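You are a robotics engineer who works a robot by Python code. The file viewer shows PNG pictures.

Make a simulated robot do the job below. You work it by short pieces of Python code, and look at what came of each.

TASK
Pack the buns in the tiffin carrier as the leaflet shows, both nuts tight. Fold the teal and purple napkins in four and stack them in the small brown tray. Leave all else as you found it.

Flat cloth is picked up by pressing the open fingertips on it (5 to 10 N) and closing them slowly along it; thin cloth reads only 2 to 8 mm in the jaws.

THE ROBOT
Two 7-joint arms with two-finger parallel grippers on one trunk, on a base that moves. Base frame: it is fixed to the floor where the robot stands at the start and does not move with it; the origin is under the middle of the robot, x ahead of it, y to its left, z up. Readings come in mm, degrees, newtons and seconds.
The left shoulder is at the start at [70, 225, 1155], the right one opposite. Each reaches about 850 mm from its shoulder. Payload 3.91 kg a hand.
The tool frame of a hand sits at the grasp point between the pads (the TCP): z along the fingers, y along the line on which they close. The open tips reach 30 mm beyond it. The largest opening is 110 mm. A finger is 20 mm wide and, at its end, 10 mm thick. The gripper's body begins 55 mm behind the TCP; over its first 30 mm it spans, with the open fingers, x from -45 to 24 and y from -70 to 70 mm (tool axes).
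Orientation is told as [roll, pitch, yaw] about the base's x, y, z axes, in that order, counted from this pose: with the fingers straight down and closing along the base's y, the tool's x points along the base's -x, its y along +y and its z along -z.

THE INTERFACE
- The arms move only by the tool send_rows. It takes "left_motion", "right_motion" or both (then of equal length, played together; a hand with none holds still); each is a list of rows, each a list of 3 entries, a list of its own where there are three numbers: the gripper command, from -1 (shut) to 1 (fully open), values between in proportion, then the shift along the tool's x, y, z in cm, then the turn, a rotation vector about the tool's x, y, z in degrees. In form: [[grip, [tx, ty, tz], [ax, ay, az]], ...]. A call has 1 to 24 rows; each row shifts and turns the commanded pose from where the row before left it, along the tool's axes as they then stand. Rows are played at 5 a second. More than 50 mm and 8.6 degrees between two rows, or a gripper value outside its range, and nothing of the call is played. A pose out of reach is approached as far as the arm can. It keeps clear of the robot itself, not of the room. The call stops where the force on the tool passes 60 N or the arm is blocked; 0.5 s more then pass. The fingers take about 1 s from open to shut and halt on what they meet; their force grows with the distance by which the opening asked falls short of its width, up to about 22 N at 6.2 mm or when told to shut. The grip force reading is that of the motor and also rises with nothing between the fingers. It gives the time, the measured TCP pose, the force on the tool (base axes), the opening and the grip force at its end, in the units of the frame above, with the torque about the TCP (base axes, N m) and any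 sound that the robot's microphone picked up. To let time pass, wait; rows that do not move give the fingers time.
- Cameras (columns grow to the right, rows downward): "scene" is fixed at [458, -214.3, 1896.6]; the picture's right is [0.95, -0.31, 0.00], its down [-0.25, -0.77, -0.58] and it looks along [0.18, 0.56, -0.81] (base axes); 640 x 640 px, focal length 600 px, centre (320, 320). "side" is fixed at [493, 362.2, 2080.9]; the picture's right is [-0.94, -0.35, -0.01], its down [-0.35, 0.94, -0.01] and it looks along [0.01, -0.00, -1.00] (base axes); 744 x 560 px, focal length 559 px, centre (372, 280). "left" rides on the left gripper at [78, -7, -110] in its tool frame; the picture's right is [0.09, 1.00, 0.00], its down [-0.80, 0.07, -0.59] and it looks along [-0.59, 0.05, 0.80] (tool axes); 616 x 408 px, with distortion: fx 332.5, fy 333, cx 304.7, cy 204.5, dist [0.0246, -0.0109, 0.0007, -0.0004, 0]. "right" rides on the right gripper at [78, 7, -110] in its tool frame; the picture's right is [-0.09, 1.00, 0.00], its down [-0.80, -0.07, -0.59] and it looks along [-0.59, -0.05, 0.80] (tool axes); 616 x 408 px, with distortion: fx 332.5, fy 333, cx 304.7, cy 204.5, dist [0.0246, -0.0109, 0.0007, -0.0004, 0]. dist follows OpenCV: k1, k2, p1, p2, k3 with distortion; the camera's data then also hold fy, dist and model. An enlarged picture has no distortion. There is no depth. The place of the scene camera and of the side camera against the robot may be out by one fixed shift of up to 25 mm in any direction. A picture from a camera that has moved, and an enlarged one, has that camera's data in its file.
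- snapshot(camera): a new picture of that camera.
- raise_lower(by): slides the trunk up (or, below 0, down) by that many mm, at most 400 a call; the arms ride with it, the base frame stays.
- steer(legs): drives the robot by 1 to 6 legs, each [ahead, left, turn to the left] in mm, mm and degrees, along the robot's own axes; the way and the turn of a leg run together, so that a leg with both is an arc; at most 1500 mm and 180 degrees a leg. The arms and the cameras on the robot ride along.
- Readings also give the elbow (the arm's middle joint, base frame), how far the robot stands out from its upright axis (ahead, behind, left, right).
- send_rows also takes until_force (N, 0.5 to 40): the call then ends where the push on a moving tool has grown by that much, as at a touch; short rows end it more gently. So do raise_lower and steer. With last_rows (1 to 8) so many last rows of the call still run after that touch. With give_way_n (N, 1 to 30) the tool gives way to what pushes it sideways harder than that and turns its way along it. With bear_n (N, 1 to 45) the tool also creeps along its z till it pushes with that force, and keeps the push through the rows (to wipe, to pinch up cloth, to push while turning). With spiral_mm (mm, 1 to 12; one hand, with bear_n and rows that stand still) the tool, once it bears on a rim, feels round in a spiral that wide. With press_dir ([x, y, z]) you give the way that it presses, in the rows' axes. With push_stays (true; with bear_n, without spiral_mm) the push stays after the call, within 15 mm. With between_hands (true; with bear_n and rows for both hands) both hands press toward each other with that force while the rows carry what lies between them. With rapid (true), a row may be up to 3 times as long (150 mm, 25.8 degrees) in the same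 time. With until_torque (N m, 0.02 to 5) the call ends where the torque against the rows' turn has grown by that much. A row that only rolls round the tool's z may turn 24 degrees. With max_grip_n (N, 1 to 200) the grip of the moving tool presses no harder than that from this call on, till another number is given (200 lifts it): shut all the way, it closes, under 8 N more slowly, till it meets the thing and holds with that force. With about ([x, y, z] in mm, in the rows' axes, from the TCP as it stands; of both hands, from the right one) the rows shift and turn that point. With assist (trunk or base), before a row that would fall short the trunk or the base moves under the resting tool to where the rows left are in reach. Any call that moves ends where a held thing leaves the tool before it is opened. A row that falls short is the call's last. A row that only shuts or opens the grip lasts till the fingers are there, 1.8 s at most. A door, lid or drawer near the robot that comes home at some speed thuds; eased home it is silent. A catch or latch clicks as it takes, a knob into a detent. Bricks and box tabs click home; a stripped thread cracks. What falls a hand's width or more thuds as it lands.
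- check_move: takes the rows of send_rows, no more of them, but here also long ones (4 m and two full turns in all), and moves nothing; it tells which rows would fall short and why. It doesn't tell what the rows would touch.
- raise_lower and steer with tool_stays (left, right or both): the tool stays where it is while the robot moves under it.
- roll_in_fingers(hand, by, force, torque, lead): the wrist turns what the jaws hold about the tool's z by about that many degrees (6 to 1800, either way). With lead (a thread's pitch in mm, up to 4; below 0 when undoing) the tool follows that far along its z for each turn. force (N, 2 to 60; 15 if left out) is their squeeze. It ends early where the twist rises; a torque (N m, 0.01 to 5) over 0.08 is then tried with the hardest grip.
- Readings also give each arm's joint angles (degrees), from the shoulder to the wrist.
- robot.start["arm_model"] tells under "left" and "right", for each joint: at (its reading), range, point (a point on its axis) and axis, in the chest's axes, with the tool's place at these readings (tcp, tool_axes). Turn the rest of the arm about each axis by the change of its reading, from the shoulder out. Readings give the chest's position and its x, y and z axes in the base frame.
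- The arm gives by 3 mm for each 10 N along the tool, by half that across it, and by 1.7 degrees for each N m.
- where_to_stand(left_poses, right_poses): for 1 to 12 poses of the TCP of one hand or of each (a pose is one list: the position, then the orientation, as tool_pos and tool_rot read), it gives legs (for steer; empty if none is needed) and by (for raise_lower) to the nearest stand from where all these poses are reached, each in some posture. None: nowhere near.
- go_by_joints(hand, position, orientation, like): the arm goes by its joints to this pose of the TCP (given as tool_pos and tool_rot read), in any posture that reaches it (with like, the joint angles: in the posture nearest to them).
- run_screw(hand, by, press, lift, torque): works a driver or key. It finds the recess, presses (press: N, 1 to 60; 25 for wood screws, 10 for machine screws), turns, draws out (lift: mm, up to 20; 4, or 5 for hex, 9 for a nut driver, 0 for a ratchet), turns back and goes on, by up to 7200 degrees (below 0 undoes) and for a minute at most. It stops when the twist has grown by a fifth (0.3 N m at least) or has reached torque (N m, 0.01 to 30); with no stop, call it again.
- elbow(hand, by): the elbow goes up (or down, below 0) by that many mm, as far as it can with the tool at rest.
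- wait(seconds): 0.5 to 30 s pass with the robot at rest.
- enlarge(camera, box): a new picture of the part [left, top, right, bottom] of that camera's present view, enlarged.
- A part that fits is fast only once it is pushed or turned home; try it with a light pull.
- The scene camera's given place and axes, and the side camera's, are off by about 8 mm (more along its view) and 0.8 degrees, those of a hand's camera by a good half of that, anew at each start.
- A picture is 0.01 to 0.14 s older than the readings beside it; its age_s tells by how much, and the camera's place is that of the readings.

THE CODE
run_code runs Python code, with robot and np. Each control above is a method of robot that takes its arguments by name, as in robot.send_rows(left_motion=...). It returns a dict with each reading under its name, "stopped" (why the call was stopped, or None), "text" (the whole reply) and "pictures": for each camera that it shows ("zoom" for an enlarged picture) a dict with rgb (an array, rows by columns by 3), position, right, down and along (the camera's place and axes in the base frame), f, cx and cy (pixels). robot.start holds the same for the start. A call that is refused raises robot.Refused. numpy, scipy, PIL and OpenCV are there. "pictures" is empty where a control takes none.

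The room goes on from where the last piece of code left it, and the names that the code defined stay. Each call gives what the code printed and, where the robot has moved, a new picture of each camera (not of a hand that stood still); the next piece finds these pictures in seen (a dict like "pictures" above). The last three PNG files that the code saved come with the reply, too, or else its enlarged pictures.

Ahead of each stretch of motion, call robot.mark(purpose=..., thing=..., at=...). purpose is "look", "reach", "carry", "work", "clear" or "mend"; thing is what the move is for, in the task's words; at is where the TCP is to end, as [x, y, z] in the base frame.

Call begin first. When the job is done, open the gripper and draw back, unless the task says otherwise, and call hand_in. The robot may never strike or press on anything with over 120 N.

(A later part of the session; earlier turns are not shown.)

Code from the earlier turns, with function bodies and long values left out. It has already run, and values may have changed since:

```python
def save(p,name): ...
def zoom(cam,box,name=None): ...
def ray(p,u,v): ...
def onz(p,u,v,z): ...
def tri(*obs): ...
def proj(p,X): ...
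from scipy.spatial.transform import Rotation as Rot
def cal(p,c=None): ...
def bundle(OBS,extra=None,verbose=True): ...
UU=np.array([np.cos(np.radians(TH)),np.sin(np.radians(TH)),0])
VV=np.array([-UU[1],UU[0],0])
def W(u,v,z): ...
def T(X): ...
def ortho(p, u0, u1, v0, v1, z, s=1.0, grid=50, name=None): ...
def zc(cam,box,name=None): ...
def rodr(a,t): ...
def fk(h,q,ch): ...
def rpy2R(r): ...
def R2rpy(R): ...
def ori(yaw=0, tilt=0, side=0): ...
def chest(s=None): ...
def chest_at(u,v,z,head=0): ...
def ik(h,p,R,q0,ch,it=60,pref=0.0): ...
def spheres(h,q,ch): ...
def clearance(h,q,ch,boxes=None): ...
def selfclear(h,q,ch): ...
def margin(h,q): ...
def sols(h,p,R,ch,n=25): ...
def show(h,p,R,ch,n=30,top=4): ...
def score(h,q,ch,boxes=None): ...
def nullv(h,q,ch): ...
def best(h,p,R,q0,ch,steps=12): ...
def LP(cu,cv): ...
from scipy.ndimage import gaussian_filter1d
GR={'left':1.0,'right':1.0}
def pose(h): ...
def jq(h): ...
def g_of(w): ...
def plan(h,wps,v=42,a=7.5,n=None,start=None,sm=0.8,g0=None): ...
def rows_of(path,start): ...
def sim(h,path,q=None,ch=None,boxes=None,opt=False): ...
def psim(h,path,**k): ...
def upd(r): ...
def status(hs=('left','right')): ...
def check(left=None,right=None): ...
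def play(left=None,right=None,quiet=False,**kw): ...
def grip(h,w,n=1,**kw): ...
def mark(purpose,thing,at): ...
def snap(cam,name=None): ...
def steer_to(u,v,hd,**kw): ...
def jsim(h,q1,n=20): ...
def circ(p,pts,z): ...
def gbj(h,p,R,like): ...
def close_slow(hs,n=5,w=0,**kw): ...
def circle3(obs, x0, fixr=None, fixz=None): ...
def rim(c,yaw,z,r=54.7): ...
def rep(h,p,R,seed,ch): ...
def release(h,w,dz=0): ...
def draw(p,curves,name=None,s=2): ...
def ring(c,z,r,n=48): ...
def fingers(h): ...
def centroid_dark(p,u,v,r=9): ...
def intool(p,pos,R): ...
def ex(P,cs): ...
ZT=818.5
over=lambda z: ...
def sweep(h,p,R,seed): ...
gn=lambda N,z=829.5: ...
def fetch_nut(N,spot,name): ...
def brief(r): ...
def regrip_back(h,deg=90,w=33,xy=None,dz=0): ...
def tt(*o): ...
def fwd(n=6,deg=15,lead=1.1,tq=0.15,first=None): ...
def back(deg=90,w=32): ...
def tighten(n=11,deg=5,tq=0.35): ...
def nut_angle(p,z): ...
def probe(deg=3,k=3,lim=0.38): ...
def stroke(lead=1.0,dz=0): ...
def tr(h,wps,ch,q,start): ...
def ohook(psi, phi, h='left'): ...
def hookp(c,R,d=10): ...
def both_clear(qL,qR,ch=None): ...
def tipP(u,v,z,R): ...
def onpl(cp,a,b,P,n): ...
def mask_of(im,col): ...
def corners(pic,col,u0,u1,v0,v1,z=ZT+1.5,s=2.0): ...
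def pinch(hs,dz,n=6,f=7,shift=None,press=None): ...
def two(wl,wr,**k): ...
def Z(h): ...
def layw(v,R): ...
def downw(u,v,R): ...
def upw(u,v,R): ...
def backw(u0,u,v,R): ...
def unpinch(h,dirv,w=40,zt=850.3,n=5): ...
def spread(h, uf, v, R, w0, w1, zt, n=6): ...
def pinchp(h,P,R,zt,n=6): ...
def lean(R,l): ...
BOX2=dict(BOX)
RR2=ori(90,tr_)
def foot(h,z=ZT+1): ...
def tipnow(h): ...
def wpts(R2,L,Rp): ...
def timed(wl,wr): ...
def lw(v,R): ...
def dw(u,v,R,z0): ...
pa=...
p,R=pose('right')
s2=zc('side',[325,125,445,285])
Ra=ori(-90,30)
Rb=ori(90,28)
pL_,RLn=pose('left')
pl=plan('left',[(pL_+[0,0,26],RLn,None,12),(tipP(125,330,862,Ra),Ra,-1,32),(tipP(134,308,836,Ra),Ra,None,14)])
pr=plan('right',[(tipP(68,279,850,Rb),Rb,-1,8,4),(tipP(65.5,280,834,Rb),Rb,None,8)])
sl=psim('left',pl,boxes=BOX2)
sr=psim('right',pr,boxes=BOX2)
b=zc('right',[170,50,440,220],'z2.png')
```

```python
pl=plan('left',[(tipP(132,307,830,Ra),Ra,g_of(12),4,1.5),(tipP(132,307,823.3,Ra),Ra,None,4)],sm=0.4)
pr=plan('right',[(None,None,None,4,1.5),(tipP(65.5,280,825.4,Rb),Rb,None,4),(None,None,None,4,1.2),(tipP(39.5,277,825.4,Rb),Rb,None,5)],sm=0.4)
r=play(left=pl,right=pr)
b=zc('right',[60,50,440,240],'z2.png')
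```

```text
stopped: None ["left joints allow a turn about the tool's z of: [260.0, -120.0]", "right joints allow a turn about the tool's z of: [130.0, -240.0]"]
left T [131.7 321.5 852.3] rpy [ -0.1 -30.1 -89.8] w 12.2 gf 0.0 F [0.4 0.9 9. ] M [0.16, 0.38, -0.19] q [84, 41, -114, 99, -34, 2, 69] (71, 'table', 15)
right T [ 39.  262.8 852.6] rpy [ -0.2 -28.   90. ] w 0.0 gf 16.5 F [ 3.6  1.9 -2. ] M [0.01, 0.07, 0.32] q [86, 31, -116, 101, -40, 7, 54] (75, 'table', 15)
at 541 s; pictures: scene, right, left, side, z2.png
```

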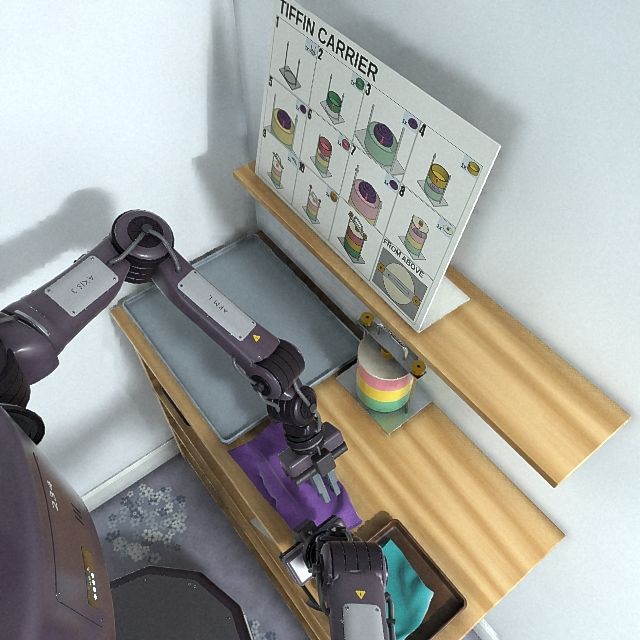

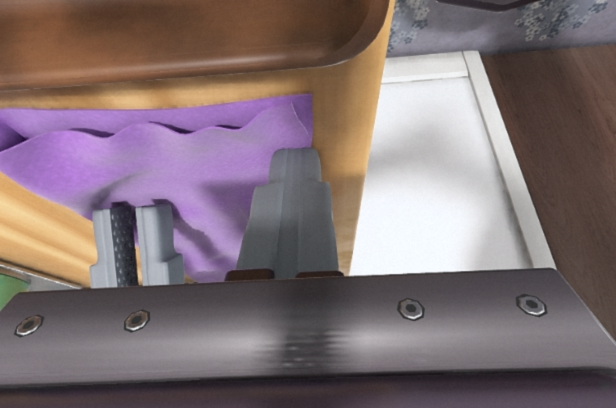

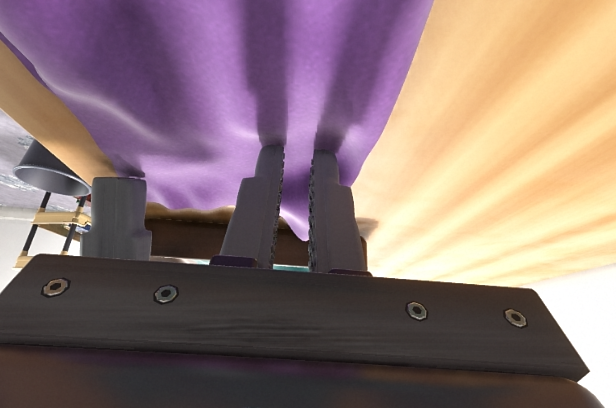

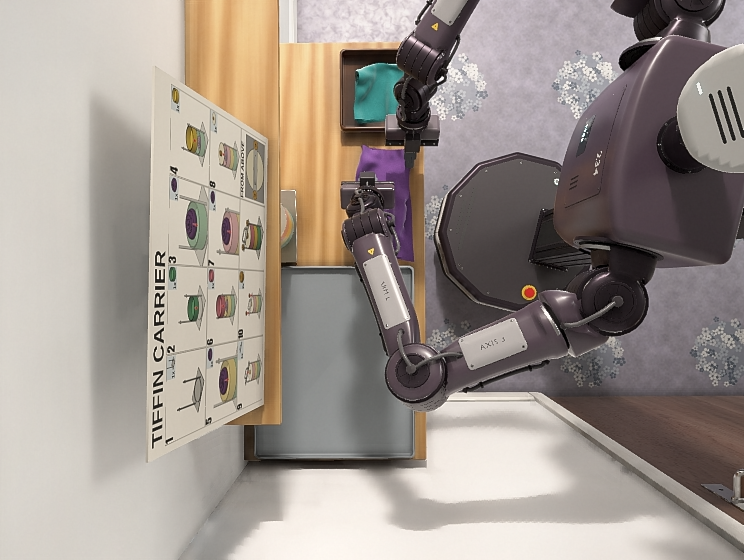

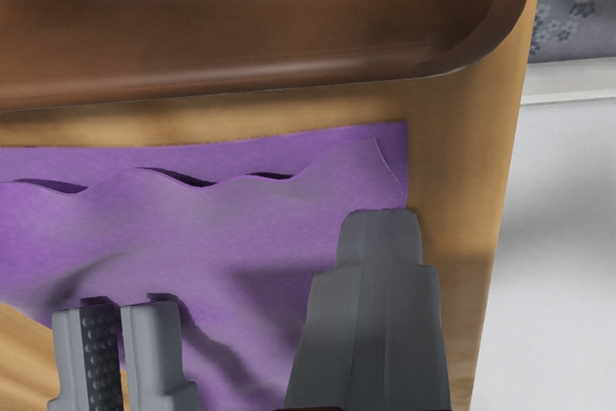

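```python
s1=zc('scene',[215,405,375,575]); im=ortho(s1,0,190,215,515,ZT+3,3,grid=25,name='o1.png')
TL,TR=10,27
def pair(cu,cv,z,a,l=0,d=31):
    # two hands on one line; a=0: line along u (left hand far), a=90: line along v (left hand left)
    e=np.array([np.cos(np.radians(a)),np.sin(np.radians(a))]); Ra=lean(ori(-180+a,TL),l); Rb=lean(ori(a,TR),l)
    return (tipP(cu+d*e[0],cv+d*e[1],z,Ra),Ra),(tipP(cu-d*e[0],cv-d*e[1],z+2.8,Rb),Rb)
def pw(L):
    wl=[];wr=[]
    for x in L:
        a,b=pair(*x[0]); wl.append((a[0],a[1],x[1],x[2])); wr.append((b[0],b[1],x[1],x[2]))
    return wl,wr
pL_,Ra0=pose('left'); pR_,Rb0=pose('right')
wl,wr=pw([((100,330,880,50,0,42),g_of(30),35),((104,362,872,2,0,36),g_of(50),35),((104,362,842,2),None,14)])
wl=[(pL_+[0,0,22],Ra0,None,12)]+wl; wr=[(pR_+[0,0,22],Rb0,None,12)]+wr
pl,pr=two(*timed(wl,wr)); sl=psim('left',pl,boxes=BOX2); sr=psim('right',pr,boxes=BOX2); print([both_clear(a,b) for a,b in zip(sl['qs'],sr['qs'])]); check(left=pl,right=pr)
q={'left':sl['qs'][-1],'right':sr['qs'][-1]}
for x in [(104,362,823,2),(104,362,900,2),(104,355,960,10),(125,260,975,50),(165,150,975,90),(172,121,945,90),(115,121,895,90,15),(60,121,848,90,30)]:
    o=[]
    for h,(P,R_) in zip(('left','right'),pair(*x)):
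        q[h],ep,er=ik(h,P,R_,q[h],chest()); q[h],_=best(h,P,R_,q[h],chest(),steps=2); o.append((np.round(q[h]).astype(int).tolist(),round(margin(h,q[h])),clearance(h,q[h],chest(),BOX2),selfclear(h,q[h],chest()),round(ep)))
    print(x,o,both_clear(q['left'],q['right']))
```

```text
left 20 {'q': [102, 17, -133, 86, -52, 24, -5], 'clear': (27, 'carrier', 15, 16), 'margin': 14, 'err': np.float64(0.4)}
right 20 {'q': [77, 2, -103, 97, -71, -41, 165], 'clear': (77, 'table', 15, 0), 'margin': 5, 'err': np.float64(0.3)}
[39, 39, 41, 46, 53, 53, 50, 43, 37, 32, 26, 23, 20, 19, 19, 20, 19, 16, 13, 12]
every row is in reach
(104, 362, 823, 2) [([92, 21, -120, 81, -63, 16, -13], 21, (31, 'carrier', 15), 203, 0), ([69, 4, -99, 95, -71, -48, 158], 13, (78, 'table', 17), 102, 0)] 12
(104, 362, 900, 2) [([105, 23, -123, 89, -64, 24, -8], 20, (31, 'carrier', 15), 200, 0), ([78, 3, -94, 101, -84, -39, 170], 0, (155, 'table', 17), 102, 0)] 12
(104, 355, 960, 10) [([115, 23, -126, 94, -63, 31, 3], 21, (44, 'shelf', 11), 191, 0), ([95, 8, -97, 110, -77, -24, 167], 5, (199, 'shelf', 18), 107, 0)] 12
(125, 260, 975, 50) [([114, 17, -121, 88, -58, 30, 48], 26, (49, 'shelf', 11), 178, 0), ([102, 39, -106, 112, -52, 1, 100], 32, (144, 'shelf', 17), 197, 0)] 12
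(165, 150, 975, 90) [([110, 1, -119, 72, -57, 28, 91], 24, (54, 'shelf', 13), 153, 0), ([106, 31, -120, 75, -56, 42, 38], 27, (37, 'shelf', 13), 220, 0)] 12
(172, 121, 945, 90) [([102, -5, -116, 60, -61, 25, 84], 18, (46, 'shelf', 11), 153, 0), ([105, 29, -126, 70, -50, 45, 36], 21, (36, 'shelf', 13), 219, 0)] 12
(115, 121, 895, 90, 15) [([96, -2, -111, 81, -62, -7, 97], 21, (139, 'table', 17), 161, 0), ([88, 54, -105, 95, -48, 15, 26], 36, (136, 'table', 16), 265, 0)] 12
(60, 121, 848, 90, 30) [([85, -8, -112, 88, -69, -35, 108], 15, (75, 'table', 17), 125, 0), ([77, 69, -109, 111, -26, 1, 12], 33, (72, 'table', 16), 220, 0)] 12
at 541 s; pictures: scene, side, o1.png
```

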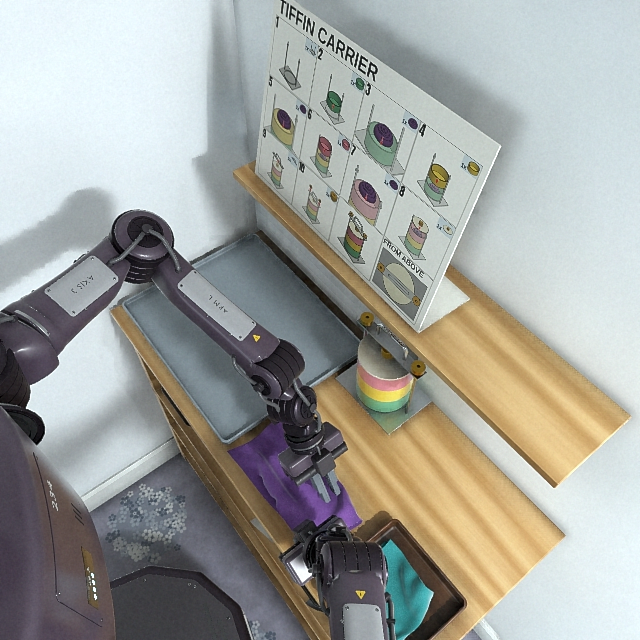

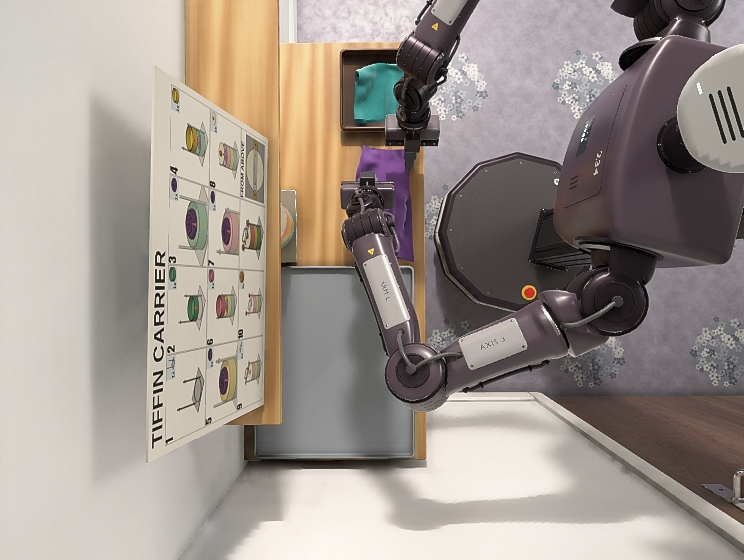

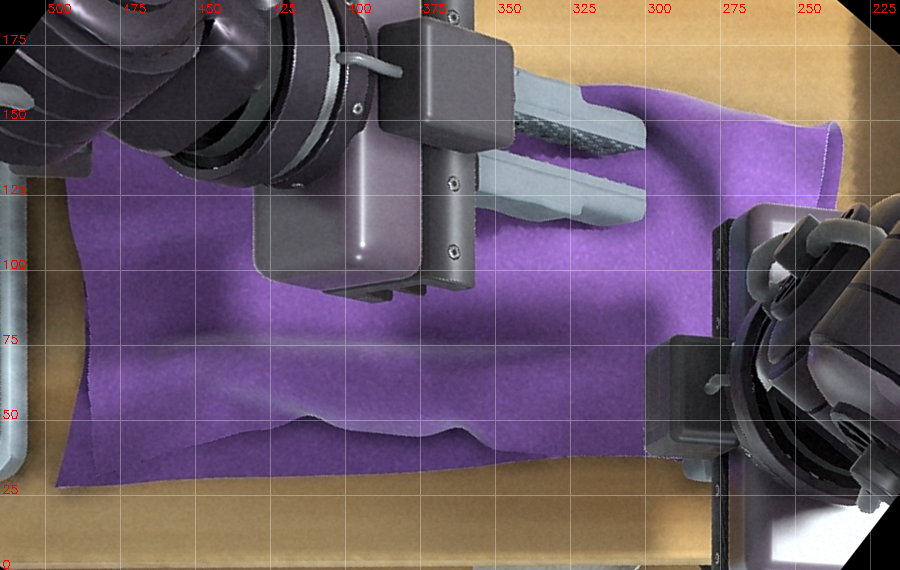

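```python
D=36.5
wl,wr=pw([((98,328,880,48,0,45),g_of(30),35),((99.5,364.5,870,0.5,0,41),g_of(50),35),((99.5,364.5,840,0.5,0,D),None,14)])
wl=[(pL_+[0,0,22],Ra0,None,12)]+wl; wr=[(pR_+[0,0,22],Rb0,None,12)]+wr
pl,pr=two(*timed(wl,wr)); sl=psim('left',pl,boxes=BOX2); sr=psim('right',pr,boxes=BOX2); print([both_clear(a,b) for a,b in zip(sl['qs'],sr['qs'])]); check(left=pl,right=pr)
mark('reach','purple napkin middle',pr[-1][0])
r=play(left=pl,right=pr); print(tipnow('left'),tipnow('right'))
a=ortho(snap('left'),0,190,215,515,ZT+3,3,grid=25); b=ortho(snap('right'),0,190,215,515,ZT+3,3,grid=25); save(np.vstack([a,b]),'o1.png')
```

```text
left 20 {'q': [102, 17, -134, 86, -52, 25, -6], 'clear': (26, 'carrier', 15, 16), 'margin': 13, 'err': np.float64(0.5)}
right 20 {'q': [76, 1, -103, 98, -74, -42, 170], 'clear': (77, 'table', 15, 0), 'margin': 0, 'err': np.float64(0.3)}
[39, 39, 42, 47, 54, 56, 54, 49, 44, 38, 34, 30, 27, 27, 27, 29, 29, 27, 24, 23]
every row is in reach
stopped: None ["left joints allow a turn about the tool's z of: [170.0, -190.0]", "right joints allow a turn about the tool's z of: [10.0, -180.0]"]
left T [142.2 365.3 866.1] rpy [   0.    -9.7 -179.6] w 50.2 gf 0.0 F [ 5.8 -0.8  0.4] M [0.37, 0.83, 0.07] q [98, 20, -126, 85, -59, 20, -10] (50, 'shelf', 10)
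right T [ 49.6 364.2 868.8] rpy [ -0.1 -26.9   0.5] w 49.8 gf 0.1 F [-0.3  3.1 -0.3] M [-0.62, -0.05, 0.02] q [76, 1, -103, 99, -74, -43, 170] (96, 'table', 17)
[137.1 365.3 836.5] [ 63.2 364.3 842. ]
at 545 s; pictures: scene, right, left, side, o1.png
```

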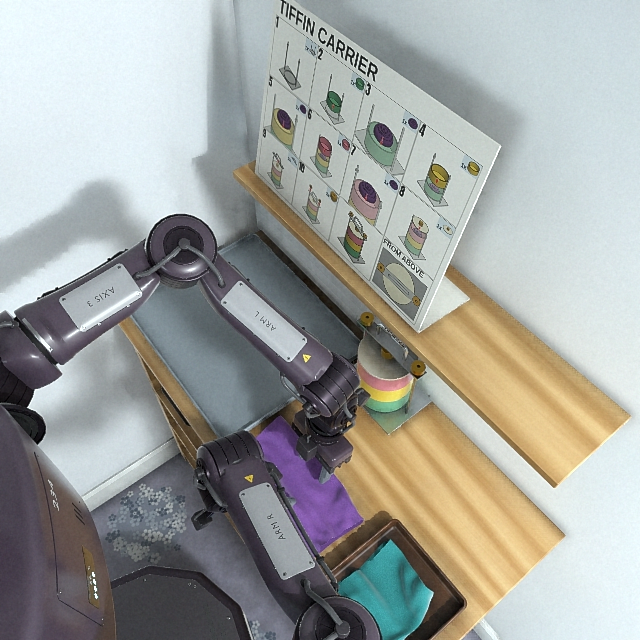

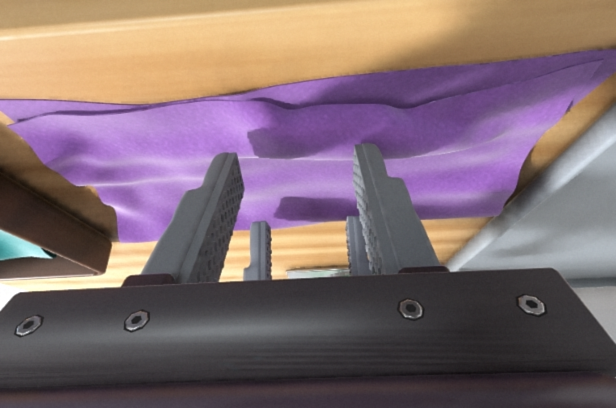

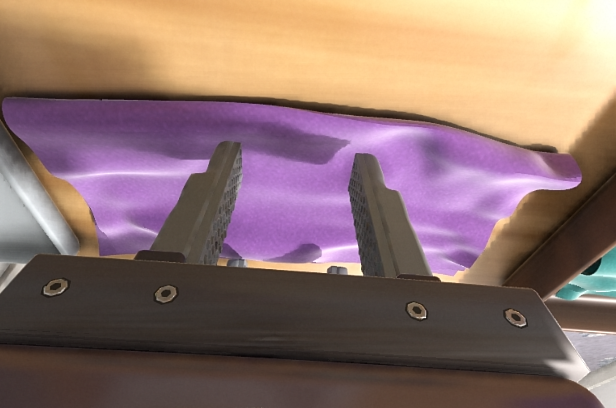

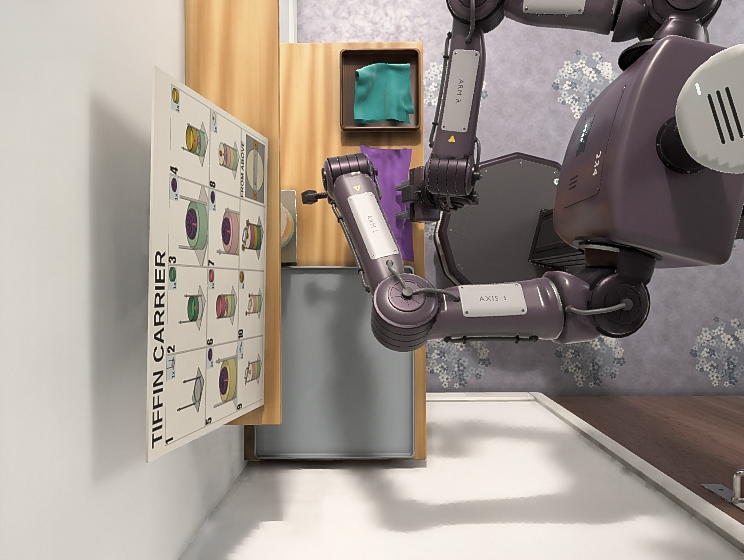

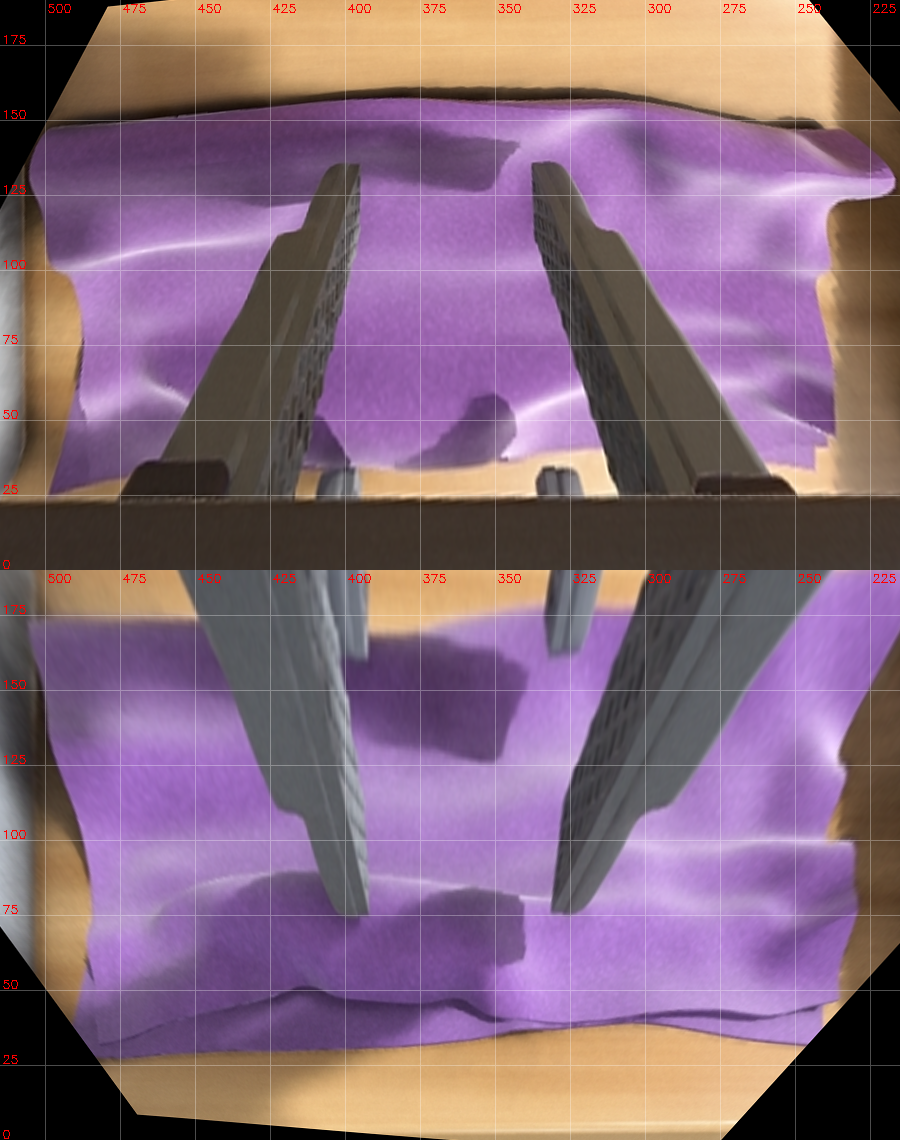

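```python
RaM=ori(-179.5,TL); RbM=ori(0.5,TR)
pl,pr=two([(tipP(133,364.5,826.5,RaM),RaM,None,5)],[(tipP(65,366,829.3,RbM),RbM,None,5)],sm=0.4)
play(left=pl,right=pr,quiet=True)
def pinch2(dz,n=7,f=6):
    a={}; dns=[]
    for h in ('left','right'):
        p,R=pose(h); dn=R.T@np.array([0,0,-1.]); dns.append(dn); g=GR[h]
        a[h+'_motion']=[[g,[float(x) for x in dn*dz/20],[0,0,0]]]*2+[[g,[0,0,0],[0,0,0]]]*3+[[float(x),[0,0,0],[0,0,0]] for x in np.linspace(g,-1,n+1)[1:]]+[[-1,[0,0,0],[0,0,0]]]; GR[h]=-1
    d=np.mean(dns,0); d/=np.linalg.norm(d)
    r=upd(robot.send_rows(**a,bear_n=f,press_dir=[float(x) for x in d])); print(r['stopped'],r['t']); status(); return r
r=pinch2(2.5); print(tipnow('left'),tipnow('right'))
a=zc('left',[200,70,400,200],'z1.png'); b=zc('right',[200,70,400,200],'z2.png')
```

```text
None 554.5
left T [138.8 363.4 852.8] rpy [   0.2  -10.  -179.2] w 2.6 gf 22.4 F [ 8.8 -5.1  5.6] M [0.79, 1.08, -0.05] q [96, 20, -126, 84, -58, 19, -10] (59, 'shelf', 10)
right T [ 52.1 365.3 852.3] rpy [  0.4 -27.1   0.6] w 2.6 gf 22.2 F [0.5 1.9 6.9] M [-0.69, -0.28, 0.07] q [74, 2, -104, 97, -70, -44, 166] (79, 'table', 17)
[133.6 363.2 823.3] [ 65.8 365.6 825.6]
at 555 s; pictures: scene, right, left, side, z1.png, z2.png
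```

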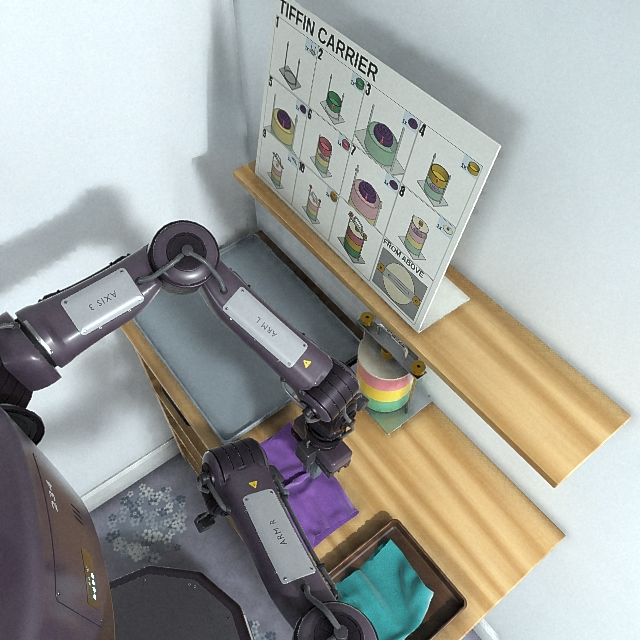

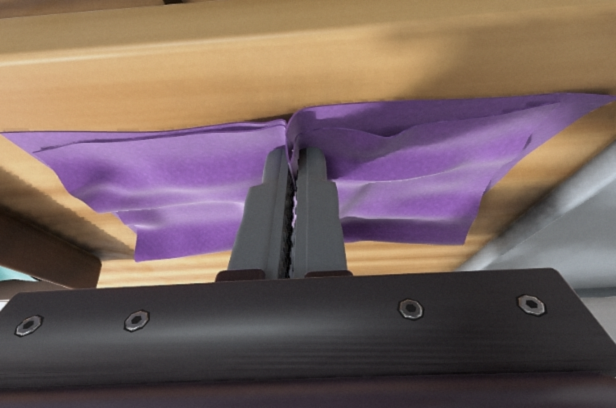

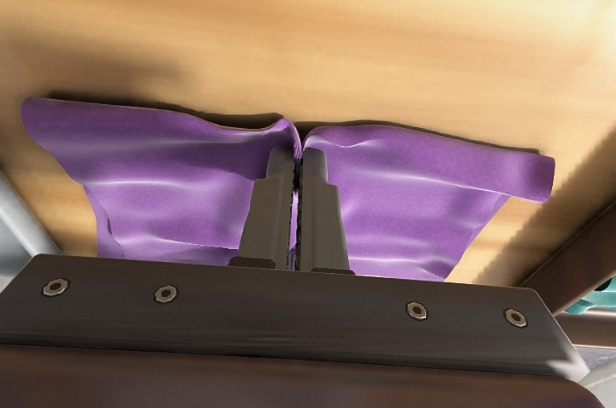

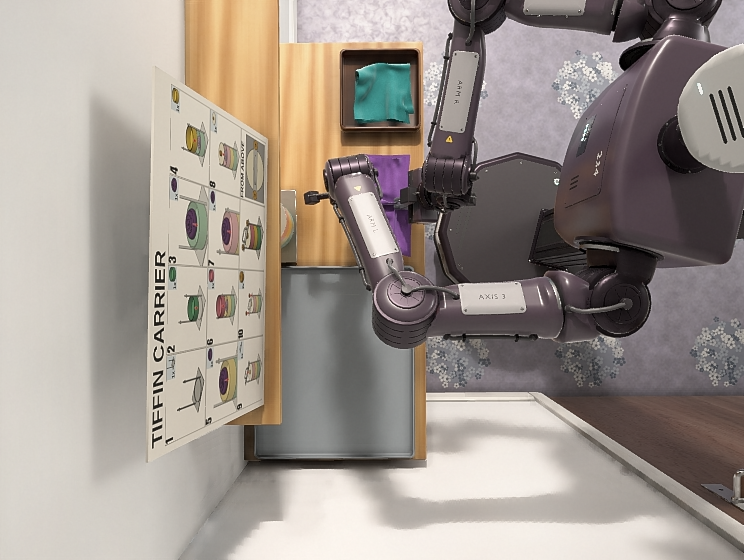

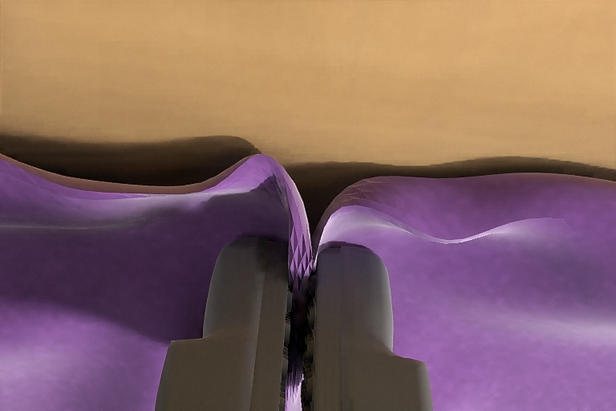

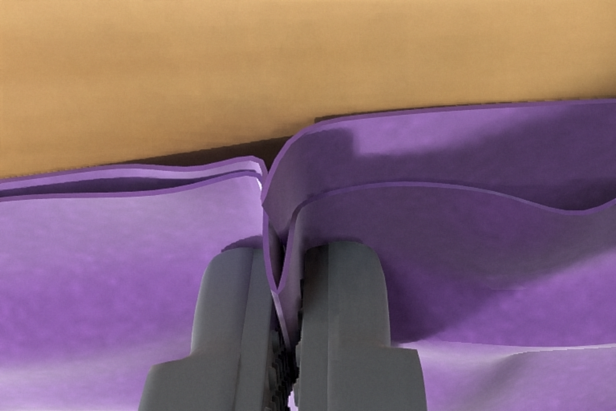

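```python
P0={h:pose(h) for h in ('left','right')}
M0=np.mean([P0[h][0]+P0[h][1][:,2]*30 for h in P0],0); print(T(M0))
def rigid(keys,step=1.0,sm=0.8):
    # keys: (u,v,z,yaw,lean,rows)
    K=np.array([k[:5] for k in keys],float); ts=np.cumsum([0]+[k[5] for k in keys[1:]])
    tt_=np.arange(-4,ts[-1]+4,0.05); Y=np.stack([gaussian_filter1d(np.interp(tt_,ts,K[:,i]),sm/0.05,mode='nearest',truncate=2) for i in range(5)],1)
    e=1.3*sm; N=int(np.ceil(ts[-1]+2*e)); out={'left':[],'right':[]}
    for j,t in enumerate(np.linspace(-e,ts[-1]+e,N+1)[1:]):
        u,v,z,a,l=K[-1] if j==N-1 else Y[np.argmin(abs(tt_-t))]
        Q=Rot.from_rotvec(VV*np.radians(-l)).as_matrix()@Rot.from_euler('z',a,degrees=True).as_matrix()
        for h in out: out[h].append((W(u,v,z)+Q@(P0[h][0]-M0),Q@P0[h][1],GR[h]))
    return out['left'],out['right']
m=T(M0)
pl,pr=rigid([(m[0],m[1],m[2],0,0,0),(m[0],m[1],m[2]+50,4,0,3),(m[0],m[1],m[2]+115,10,0,3.5),(115,300,975,40,0,4.5),(165,150,978,85,3,6.5),(172,118,972,89.5,5,2)])
sl=psim('left',pl,boxes=BOX2); sr=psim('right',pr,boxes=BOX2); print(min(both_clear(a,b) for a,b in zip(sl['qs'],sr['qs']))); t=check(left=pl,right=pr)
if 'every row' in t:
    mark('carry','purple napkin',pr[-1][0])
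    r=play(left=pl,right=pr); print(tipnow('left'),tipnow('right'))
    s1=zc('scene',[305,440,490,640],'z1.png'); s2=zc('side',[300,20,440,160],'z2.png')
```

```text
[ 99.7 364.4 824.4]
left 22 {'q': [99, -2, -104, 63, -70, 11, 81], 'clear': (32, 'carrier', 15, 0), 'margin': 13, 'err': np.float64(0.4)}
right 22 {'q': [95, 37, -100, 70, -70, 30, 22], 'clear': (44, 'shelf', 13, 21), 'margin': 4, 'err': np.float64(0.4)}
17
every row is in reach
stopped: None ["left joints allow a turn about the tool's z of: [290.0, -100.0]", "right joints allow a turn about the tool's z of: [150.0, -220.0]"]
left T [170.2 157.7 995.5] rpy [  5.1  -9.8 -90.9] w 2.4 gf 22.6 F [ 1.2 -2.9 -0.9] M [0.32, 0.21, -0.14] q [97, -1, -102, 64, -72, 8, 80] (66, 'shelf', 11)
right T [168.4  71.2 996.2] rpy [ -5.  -26.9  92.5] w 2.4 gf 22.3 F [ 1.4  1.1 -3.4] M [-0.16, -0.18, 0.11] q [97, 38, -106, 74, -64, 32, 26] (48, 'shelf', 13)
[172.8 152.6 966.1] [170.5  84.8 969.5]
at 560 s; pictures: scene, right, left, side, z1.png, z2.png
```

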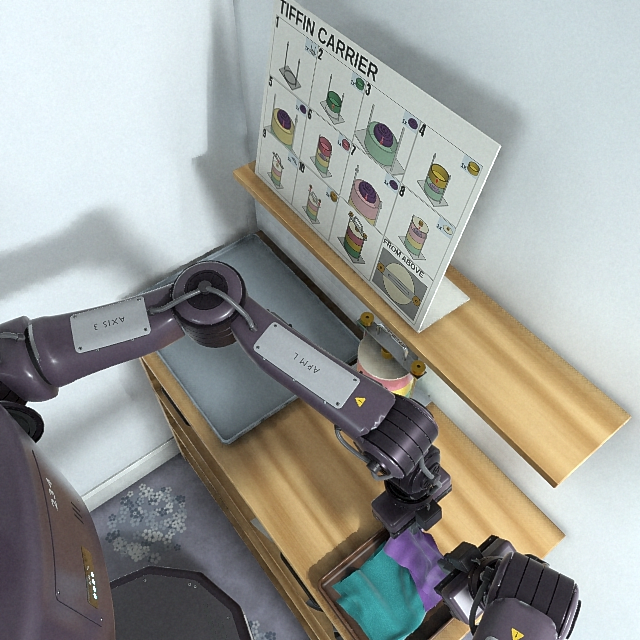

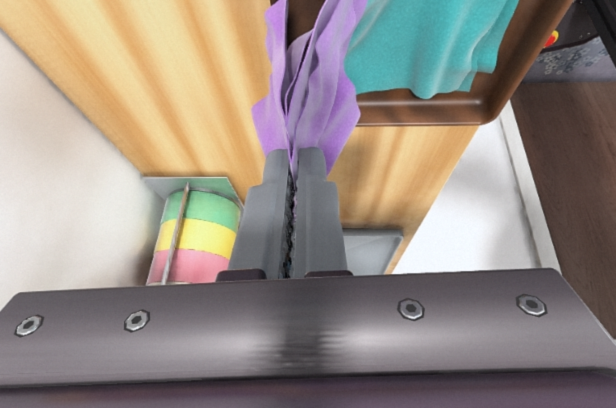

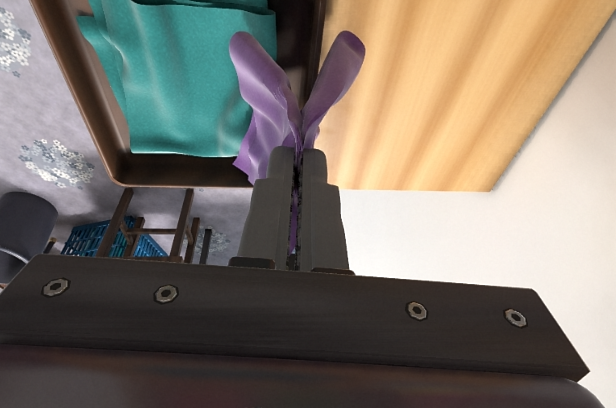

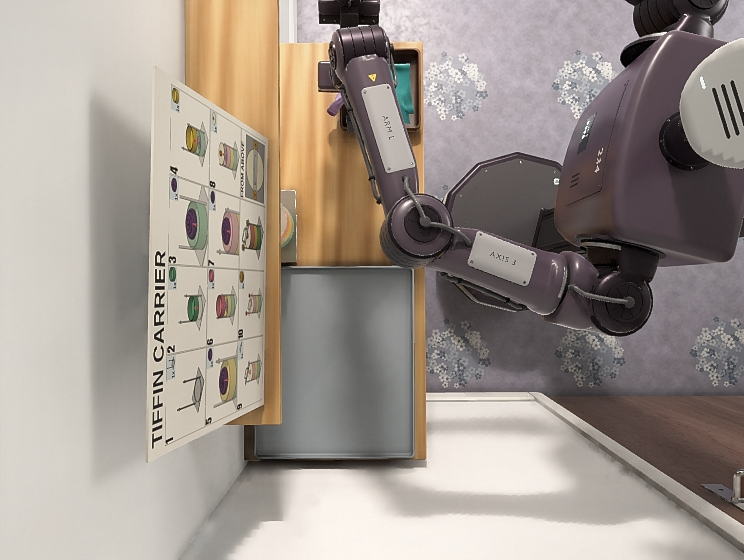

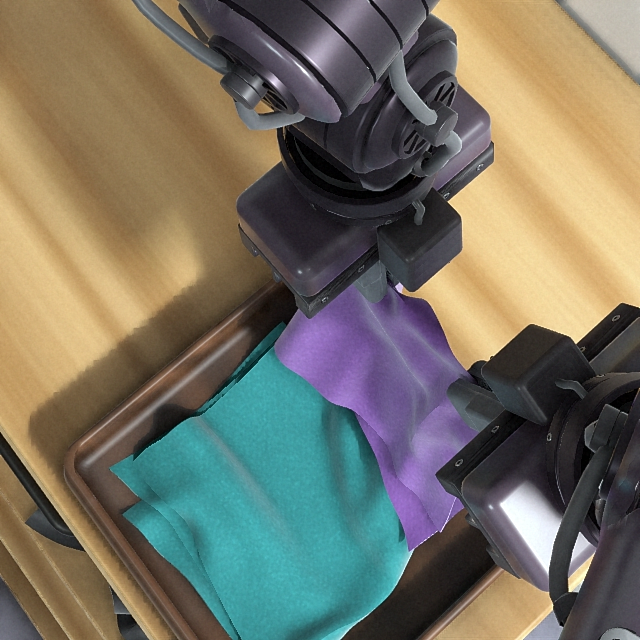

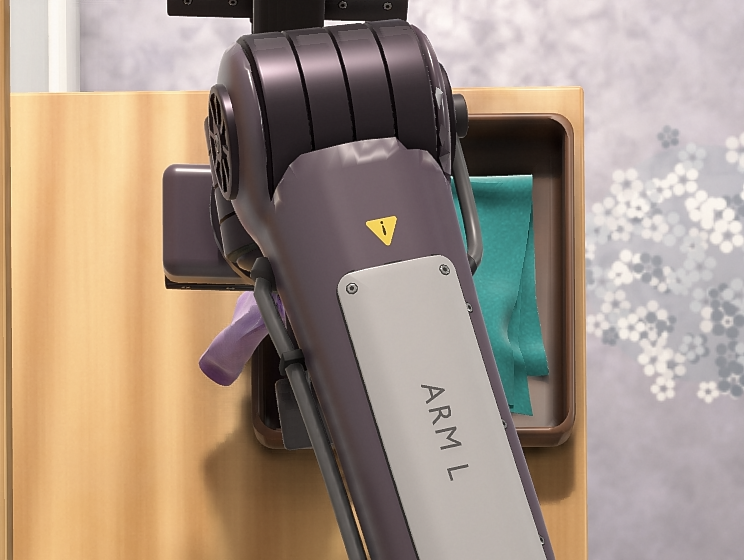

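```python
def rebase():
    global P0,M0
    P0={h:pose(h) for h in ('left','right')}; M0=np.mean([P0[h][0]+P0[h][1][:,2]*30 for h in P0],0); return T(M0)
m=rebase()
pl,pr=rigid([(m[0],m[1],m[2],0,0,0),(152,116,958,1.5,29,4.5)],sm=0.6)
sl=psim('left',pl,boxes=BOX2); sr=psim('right',pr,boxes=BOX2); t=check(left=pl,right=pr)
if 'every row' in t:
    r=play(left=pl,right=pr); print(tipnow('left'),tipnow('right'))
    s1=zc('scene',[305,440,490,640],'z1.png'); s2=zc('side',[300,20,440,160],'z2.png')
```

```text
left 7 {'q': [99, -3, -109, 86, -69, -26, 102], 'clear': (70, 'shelf', 11, 0), 'margin': 13, 'err': np.float64(0.3)}
right 7 {'q': [89, 62, -103, 103, -37, 8, 18], 'clear': (52, 'shelf', 13, 0), 'margin': 21, 'err': np.float64(0.3)}
every row is in reach
stopped: None ["left joints allow a turn about the tool's z of: [140.0, -80.0]", "right joints allow a turn about the tool's z of: [160.0, -200.0]"]
left T [137.1 155.6 981.3] rpy [ 34.2  -8.6 -94.1] w 2.4 gf 22.1 F [ 1.6 -0.9 -0.2] M [0.16, 0.15, -0.01] q [98, -3, -108, 86, -70, -26, 102] (142, 'shelf', 16)
right T [136.3  69.1 982.2] rpy [-36.3 -21.4 107.1] w 2.4 gf 22.4 F [ 1.4  1.  -3. ] M [0.03, -0.18, 0.1] q [88, 63, -102, 104, -37, 8, 18] (141, 'shelf', 17)
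[153.7 150.7 956.8] [150.7  82.7 959.7]
at 562 s; pictures: scene, right, left, side, z1.png, z2.png
```

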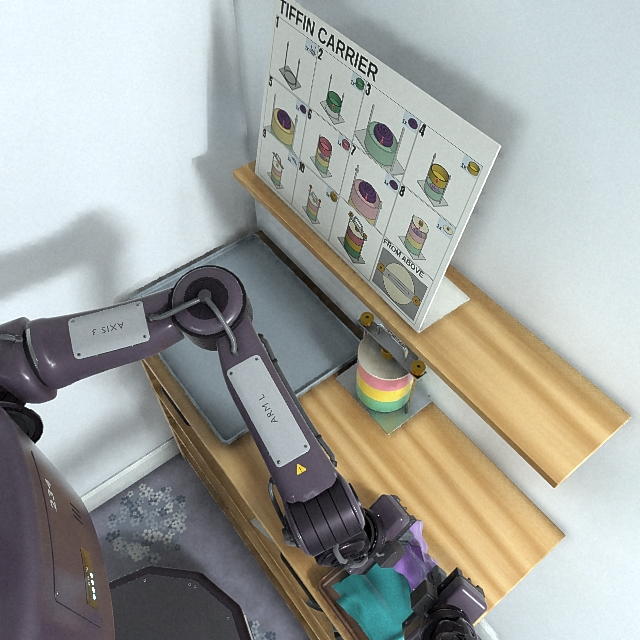

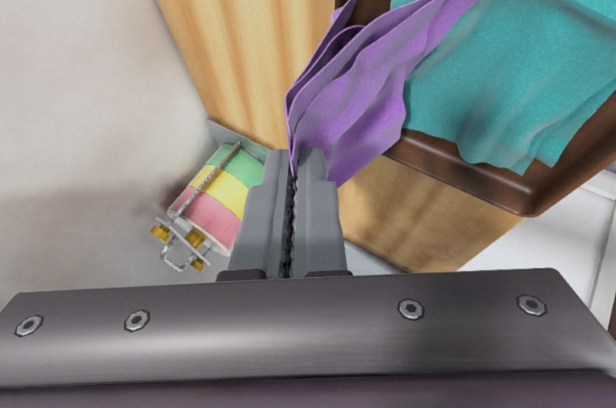

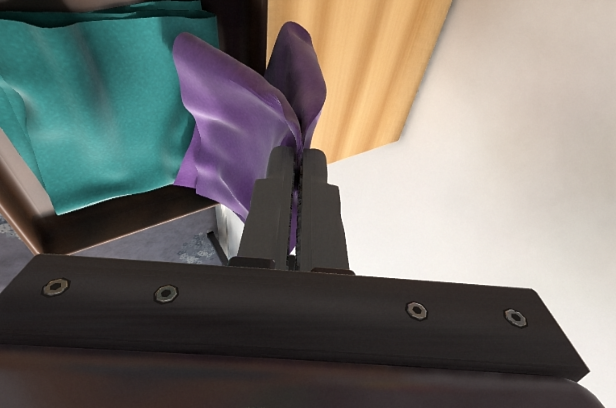

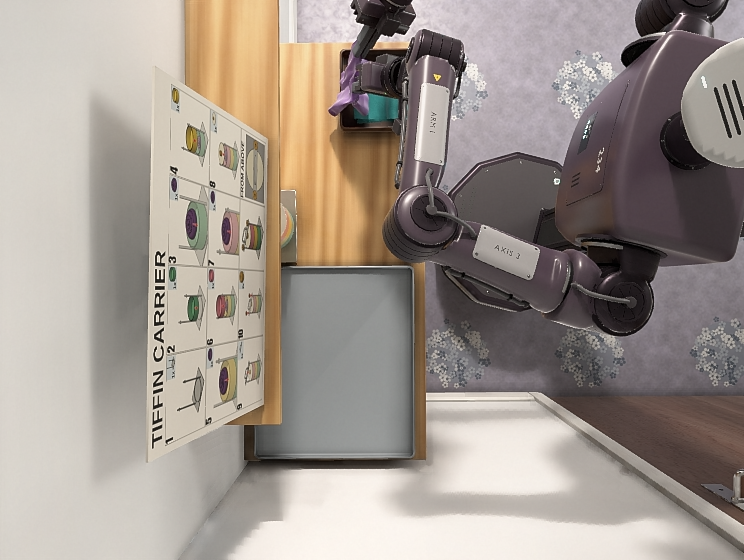

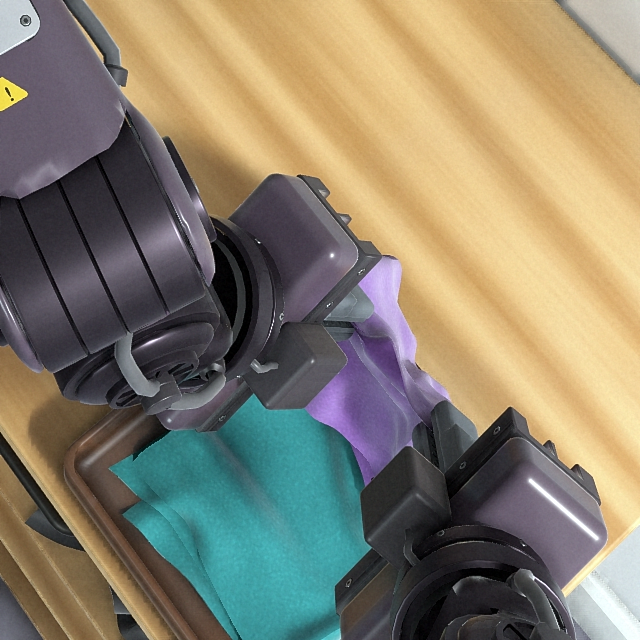

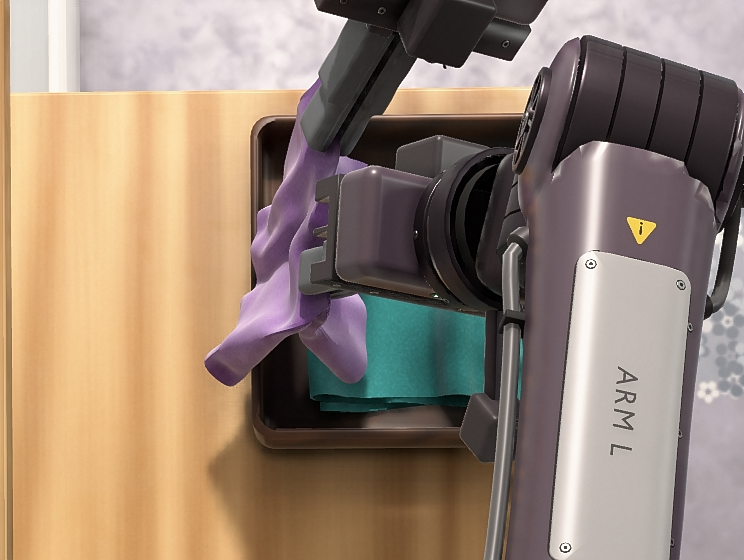

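```python
pL=snap('left')
print('near half, left',tt((pL,181,36),(s2,352,378)))
print('far half, left',tt((pL,292,23),(s2,222,380)))
print('near half, right',tt((pL,173,185),(s2,366,163)))
print('teal fold lobe',tt((zc('side',[335,40,435,140]),208,180),(s1,408,548)) if False else '')
a=zc('left',[140,0,340,230],'z1.png')
```

```text
near half, left (array([138.4, 169.6, 847.5]), [0.3, 0.3])
far half, left (array([210.3, 172.5, 852.1]), [0.9, 0.9])
near half, right (array([125.8,  35.9, 817.6]), [5.4, 5.4])
teal fold lobe
at 562 s; pictures: z1.png
```

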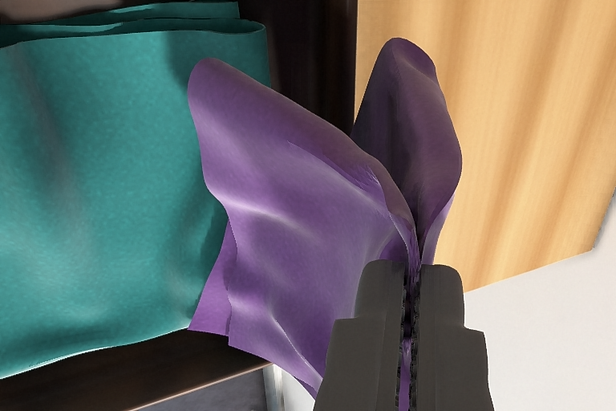

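```python
m=rebase()
pl,pr=rigid([(m[0],m[1],m[2],0,0,0),(180,116.5,970,0.7,0,1.5),(219,116.5,964,1.5,0,1.7),(219,116.5,940,1.5,0,1.6),(150,116.5,934,1.5,0,4),(106,116.5,908,1.5,0,3.5),(68,116.5,866,1.5,0,4)],sm=0.6)
sl=psim('left',pl,boxes=BOX2); sr=psim('right',pr,boxes=BOX2); t=check(left=pl,right=pr)
if 'every row' in t:
    r=play(left=pl,right=pr); print(tipnow('left'),tipnow('right'))
    s1=zc('scene',[305,490,480,640],'z1.png'); s2=zc('side',[325,30,445,145],'z2.png')
```

```text
left 18 {'q': [87, -12, -114, 87, -71, -36, 115], 'clear': (84, 'table', 17, 17), 'margin': 11, 'err': np.float64(0.5)}
right 18 {'q': [77, 70, -109, 110, -24, 3, 7], 'clear': (82, 'table', 16, 17), 'margin': 34, 'err': np.float64(0.4)}
every row is in reach
stopped: None ["left joints allow a turn about the tool's z of: [70.0, -70.0]", "right joints allow a turn about the tool's z of: [170.0, -180.0]"]
left T [ 52.  154.6 888.9] rpy [ 34.5  -8.7 -92.6] w 2.4 gf 22.6 F [ 1.4 -1.2  0.1] M [0.13, 0.25, -0.1] q [88, -12, -115, 87, -72, -36, 116] (86, 'table', 17)
right T [ 52.8  68.3 889.6] rpy [-36.3 -21.5 108.7] w 2.4 gf 21.7 F [ 1.8  1.1 -2.1] M [-0.17, -0.11, 0.27] q [78, 71, -110, 111, -24, 4, 7] (84, 'table', 16)
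[ 68.8 150.1 864.5] [ 66.8  82.4 867.1]
at 566 s; pictures: scene, right, left, side, z1.png, z2.png
```

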